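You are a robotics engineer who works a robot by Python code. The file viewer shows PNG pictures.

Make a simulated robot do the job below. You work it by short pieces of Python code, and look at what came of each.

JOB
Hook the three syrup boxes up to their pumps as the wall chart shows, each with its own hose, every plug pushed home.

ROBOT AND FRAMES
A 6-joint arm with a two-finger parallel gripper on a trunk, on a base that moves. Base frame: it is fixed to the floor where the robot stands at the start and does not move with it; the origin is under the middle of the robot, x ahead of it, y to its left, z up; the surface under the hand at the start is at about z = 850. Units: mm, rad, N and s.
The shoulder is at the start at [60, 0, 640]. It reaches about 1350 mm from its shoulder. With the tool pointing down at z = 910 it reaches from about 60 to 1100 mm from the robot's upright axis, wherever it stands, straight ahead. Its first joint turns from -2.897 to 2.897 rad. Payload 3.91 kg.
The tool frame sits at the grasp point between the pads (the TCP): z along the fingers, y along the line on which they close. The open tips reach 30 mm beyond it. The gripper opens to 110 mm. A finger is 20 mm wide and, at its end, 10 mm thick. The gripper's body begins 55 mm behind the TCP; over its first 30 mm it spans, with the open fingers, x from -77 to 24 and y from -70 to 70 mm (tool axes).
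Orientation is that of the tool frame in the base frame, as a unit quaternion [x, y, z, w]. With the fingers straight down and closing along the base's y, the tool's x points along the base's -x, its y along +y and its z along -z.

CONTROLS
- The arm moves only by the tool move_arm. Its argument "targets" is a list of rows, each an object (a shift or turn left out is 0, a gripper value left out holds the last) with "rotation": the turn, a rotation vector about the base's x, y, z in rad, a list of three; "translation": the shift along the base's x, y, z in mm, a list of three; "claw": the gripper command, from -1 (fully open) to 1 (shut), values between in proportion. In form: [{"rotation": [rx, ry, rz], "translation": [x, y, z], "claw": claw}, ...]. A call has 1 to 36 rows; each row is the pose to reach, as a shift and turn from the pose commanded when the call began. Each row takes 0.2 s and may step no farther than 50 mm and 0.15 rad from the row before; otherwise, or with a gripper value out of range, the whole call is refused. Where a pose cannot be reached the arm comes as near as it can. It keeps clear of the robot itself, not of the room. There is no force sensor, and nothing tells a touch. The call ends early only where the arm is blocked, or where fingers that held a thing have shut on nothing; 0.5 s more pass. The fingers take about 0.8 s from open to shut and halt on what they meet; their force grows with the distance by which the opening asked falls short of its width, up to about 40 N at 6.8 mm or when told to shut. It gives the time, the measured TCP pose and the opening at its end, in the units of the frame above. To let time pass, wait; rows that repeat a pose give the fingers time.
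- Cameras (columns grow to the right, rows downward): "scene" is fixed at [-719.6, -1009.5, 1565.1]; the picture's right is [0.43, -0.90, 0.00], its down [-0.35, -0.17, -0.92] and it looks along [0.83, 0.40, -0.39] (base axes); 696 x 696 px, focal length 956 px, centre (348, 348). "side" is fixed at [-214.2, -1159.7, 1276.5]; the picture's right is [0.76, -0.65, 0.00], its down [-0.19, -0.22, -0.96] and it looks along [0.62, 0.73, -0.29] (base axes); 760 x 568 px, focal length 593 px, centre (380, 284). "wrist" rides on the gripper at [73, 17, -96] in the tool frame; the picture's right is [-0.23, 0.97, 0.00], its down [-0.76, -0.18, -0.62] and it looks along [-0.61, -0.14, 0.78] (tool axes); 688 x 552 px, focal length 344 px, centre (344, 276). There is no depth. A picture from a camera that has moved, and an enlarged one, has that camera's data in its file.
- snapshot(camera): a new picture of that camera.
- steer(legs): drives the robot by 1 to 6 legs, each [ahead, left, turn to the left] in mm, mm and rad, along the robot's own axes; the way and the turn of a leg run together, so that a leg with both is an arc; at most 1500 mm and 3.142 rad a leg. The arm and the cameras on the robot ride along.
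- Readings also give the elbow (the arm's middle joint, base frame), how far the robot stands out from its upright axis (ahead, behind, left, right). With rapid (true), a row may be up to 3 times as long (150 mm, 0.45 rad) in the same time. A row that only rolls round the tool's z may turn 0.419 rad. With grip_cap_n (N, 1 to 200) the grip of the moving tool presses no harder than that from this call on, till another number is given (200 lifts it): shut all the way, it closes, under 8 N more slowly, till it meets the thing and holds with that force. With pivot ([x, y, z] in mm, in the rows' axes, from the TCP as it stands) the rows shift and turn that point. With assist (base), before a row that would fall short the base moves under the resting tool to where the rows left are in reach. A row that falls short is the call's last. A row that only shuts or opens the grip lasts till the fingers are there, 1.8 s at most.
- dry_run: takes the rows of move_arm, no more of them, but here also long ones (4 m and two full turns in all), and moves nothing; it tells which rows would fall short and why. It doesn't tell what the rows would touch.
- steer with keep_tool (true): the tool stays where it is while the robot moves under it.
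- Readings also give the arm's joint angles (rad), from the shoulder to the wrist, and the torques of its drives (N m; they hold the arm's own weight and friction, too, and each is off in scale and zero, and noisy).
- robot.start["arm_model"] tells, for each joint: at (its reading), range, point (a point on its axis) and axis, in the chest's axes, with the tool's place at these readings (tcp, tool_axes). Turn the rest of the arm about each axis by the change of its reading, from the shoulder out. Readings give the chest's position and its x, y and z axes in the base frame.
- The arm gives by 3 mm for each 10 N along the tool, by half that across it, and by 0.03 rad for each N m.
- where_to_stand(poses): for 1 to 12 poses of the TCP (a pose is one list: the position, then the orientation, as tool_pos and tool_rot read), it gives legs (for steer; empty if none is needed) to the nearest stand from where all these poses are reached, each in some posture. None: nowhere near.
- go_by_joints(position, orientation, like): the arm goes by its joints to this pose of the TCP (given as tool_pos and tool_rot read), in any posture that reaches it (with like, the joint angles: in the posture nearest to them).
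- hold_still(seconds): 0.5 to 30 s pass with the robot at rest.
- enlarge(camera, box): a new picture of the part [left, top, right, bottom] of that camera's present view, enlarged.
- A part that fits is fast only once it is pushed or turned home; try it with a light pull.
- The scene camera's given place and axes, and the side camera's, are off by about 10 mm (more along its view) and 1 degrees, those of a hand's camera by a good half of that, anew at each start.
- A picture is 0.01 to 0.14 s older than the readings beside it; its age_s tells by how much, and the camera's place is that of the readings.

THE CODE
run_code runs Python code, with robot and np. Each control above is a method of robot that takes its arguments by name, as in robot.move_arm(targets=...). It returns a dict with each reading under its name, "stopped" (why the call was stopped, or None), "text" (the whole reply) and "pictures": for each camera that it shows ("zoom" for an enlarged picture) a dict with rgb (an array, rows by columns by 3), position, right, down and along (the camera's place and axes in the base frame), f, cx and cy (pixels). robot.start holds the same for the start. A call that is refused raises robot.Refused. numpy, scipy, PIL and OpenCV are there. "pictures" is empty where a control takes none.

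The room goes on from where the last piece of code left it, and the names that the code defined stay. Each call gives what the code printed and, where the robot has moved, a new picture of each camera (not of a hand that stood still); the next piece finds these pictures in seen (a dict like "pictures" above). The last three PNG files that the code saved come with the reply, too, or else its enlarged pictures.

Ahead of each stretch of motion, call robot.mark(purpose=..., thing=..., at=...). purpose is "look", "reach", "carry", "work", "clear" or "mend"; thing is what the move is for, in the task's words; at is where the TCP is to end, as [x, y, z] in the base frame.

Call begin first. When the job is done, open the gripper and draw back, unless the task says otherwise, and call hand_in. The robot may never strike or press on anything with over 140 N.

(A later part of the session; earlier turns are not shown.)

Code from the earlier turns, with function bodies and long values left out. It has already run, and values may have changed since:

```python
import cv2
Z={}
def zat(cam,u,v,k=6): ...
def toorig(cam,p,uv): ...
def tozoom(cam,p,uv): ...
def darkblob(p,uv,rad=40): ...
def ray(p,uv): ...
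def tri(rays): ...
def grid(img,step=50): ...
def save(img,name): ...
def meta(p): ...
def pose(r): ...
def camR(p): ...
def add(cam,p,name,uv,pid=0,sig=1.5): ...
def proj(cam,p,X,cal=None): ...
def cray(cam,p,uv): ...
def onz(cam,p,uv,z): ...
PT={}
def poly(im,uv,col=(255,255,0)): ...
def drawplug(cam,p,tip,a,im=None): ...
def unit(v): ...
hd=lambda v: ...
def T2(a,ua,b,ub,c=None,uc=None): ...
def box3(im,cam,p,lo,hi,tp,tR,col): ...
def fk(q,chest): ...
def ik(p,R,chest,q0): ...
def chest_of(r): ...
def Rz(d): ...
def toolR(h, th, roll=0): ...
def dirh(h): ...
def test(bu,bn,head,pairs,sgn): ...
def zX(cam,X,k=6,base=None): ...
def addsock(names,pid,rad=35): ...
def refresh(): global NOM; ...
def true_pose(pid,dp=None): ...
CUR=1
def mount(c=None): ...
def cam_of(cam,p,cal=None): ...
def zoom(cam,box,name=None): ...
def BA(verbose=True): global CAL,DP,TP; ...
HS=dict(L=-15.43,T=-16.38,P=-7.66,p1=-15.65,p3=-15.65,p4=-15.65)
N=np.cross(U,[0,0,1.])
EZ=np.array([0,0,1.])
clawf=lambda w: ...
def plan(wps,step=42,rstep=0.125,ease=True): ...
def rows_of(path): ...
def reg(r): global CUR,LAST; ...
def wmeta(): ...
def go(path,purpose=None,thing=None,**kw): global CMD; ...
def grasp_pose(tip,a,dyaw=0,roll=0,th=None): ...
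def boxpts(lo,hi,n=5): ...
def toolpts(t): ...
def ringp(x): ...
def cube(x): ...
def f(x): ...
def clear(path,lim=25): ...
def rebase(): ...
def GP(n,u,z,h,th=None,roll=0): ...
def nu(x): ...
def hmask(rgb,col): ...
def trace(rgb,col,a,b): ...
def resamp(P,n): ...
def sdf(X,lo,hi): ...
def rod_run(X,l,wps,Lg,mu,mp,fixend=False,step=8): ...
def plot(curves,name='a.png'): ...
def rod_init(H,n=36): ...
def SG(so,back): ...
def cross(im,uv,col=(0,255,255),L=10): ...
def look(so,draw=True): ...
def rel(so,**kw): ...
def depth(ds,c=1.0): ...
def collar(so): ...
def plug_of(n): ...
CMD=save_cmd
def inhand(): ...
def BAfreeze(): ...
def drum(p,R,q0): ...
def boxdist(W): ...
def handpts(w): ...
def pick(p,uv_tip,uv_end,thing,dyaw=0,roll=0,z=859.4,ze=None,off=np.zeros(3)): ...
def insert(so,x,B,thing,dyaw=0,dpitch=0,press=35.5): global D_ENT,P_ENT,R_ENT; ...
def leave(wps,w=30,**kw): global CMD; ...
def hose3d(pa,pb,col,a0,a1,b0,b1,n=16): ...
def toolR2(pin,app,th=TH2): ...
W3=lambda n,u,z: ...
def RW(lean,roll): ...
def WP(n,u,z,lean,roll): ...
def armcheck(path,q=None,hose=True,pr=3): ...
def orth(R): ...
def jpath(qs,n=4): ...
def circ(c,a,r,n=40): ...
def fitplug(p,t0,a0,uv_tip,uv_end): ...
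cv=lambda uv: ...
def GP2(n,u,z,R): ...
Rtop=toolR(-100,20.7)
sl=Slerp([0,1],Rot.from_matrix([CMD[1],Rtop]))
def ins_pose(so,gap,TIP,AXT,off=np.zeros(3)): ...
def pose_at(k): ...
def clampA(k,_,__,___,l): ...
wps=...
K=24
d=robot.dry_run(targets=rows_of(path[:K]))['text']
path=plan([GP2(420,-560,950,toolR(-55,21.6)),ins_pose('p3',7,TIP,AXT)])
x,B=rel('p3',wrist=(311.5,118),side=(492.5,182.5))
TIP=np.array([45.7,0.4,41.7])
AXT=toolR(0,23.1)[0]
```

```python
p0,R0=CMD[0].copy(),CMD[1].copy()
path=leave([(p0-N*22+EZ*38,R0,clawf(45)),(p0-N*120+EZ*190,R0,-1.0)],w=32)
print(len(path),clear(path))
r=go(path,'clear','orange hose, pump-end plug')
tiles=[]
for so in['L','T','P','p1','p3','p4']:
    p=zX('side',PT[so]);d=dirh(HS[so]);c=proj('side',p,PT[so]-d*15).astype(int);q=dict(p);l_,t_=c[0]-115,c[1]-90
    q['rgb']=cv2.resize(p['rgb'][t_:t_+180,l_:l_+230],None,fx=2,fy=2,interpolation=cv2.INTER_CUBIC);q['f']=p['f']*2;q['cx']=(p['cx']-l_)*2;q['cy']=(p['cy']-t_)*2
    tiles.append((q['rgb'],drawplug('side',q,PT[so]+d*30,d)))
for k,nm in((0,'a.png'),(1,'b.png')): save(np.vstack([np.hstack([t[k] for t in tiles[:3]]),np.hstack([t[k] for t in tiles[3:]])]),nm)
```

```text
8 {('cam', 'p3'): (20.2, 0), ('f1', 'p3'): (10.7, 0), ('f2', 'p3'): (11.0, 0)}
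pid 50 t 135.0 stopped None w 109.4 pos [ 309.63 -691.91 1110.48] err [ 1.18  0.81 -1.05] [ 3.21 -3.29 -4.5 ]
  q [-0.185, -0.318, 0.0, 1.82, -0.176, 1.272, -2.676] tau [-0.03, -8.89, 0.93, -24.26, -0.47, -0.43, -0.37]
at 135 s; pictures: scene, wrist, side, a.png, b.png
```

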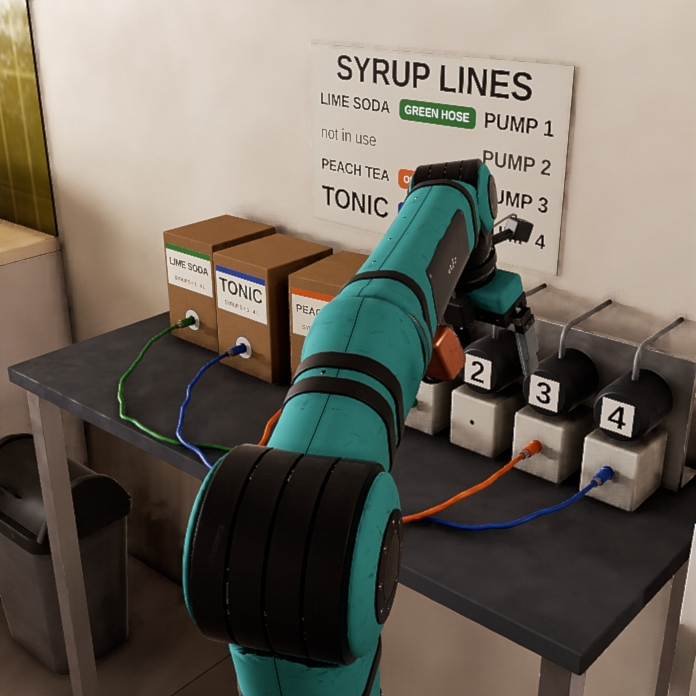

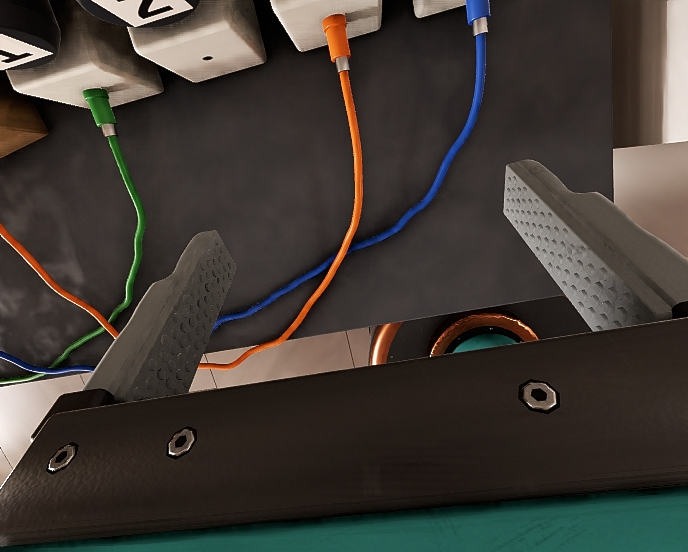

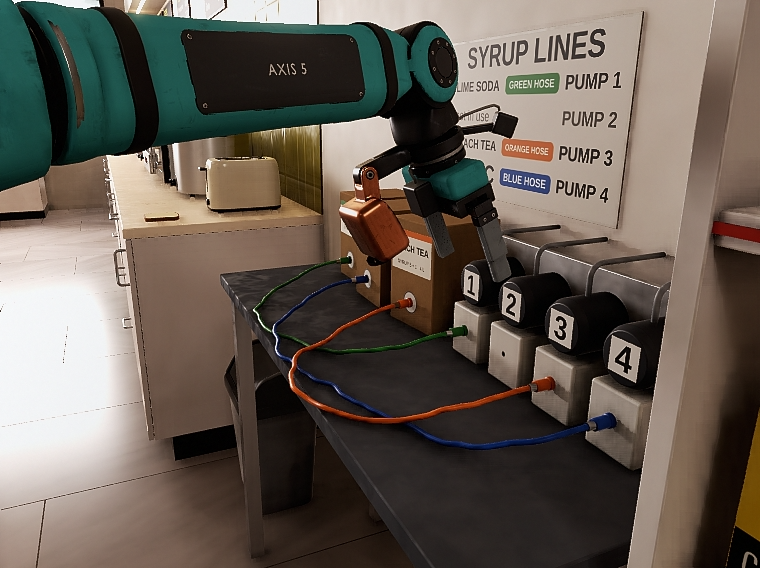

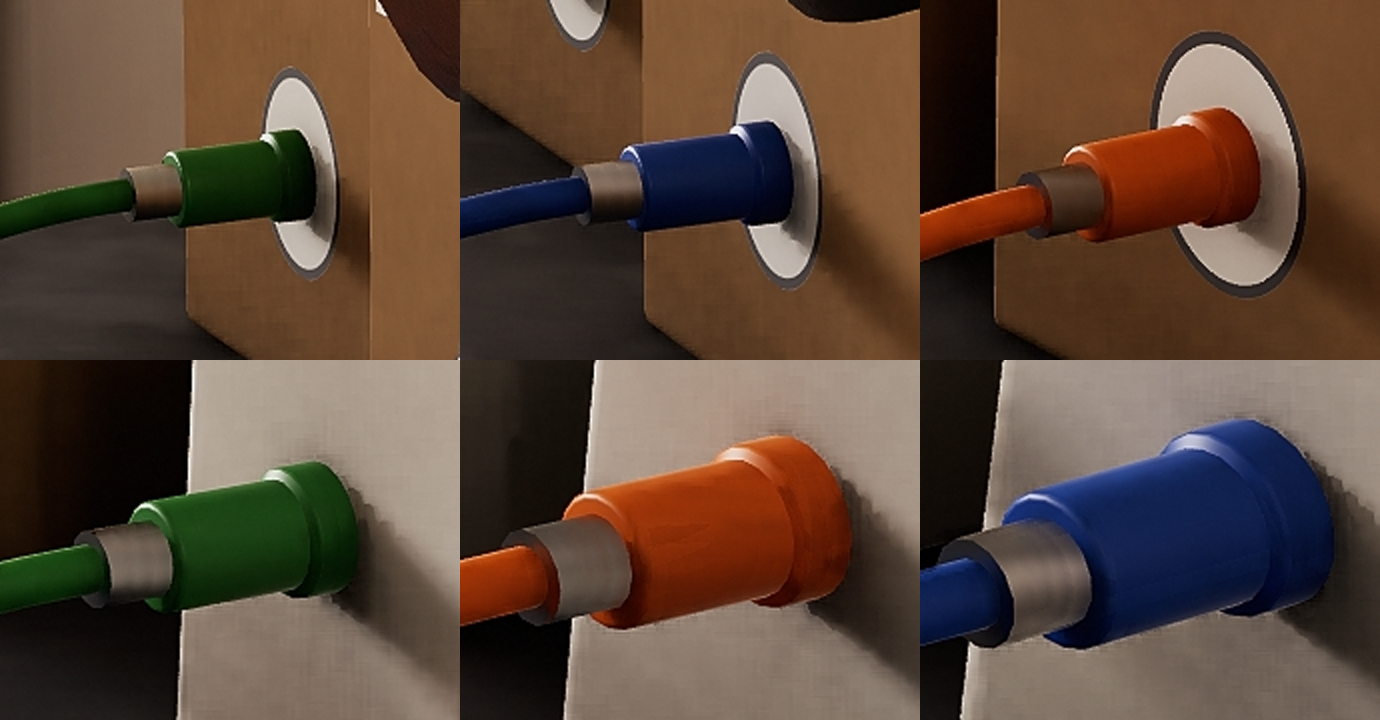

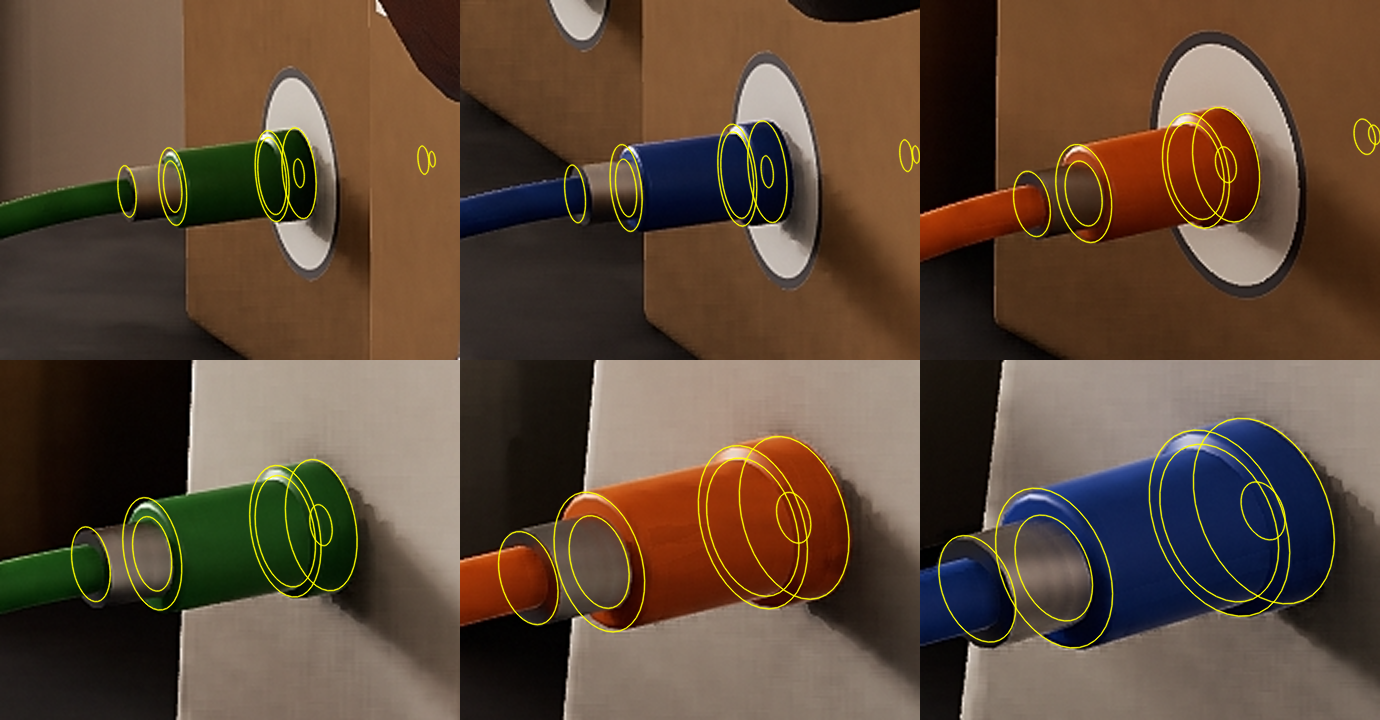

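Request:
hand_in()

```text
Handed in.
```

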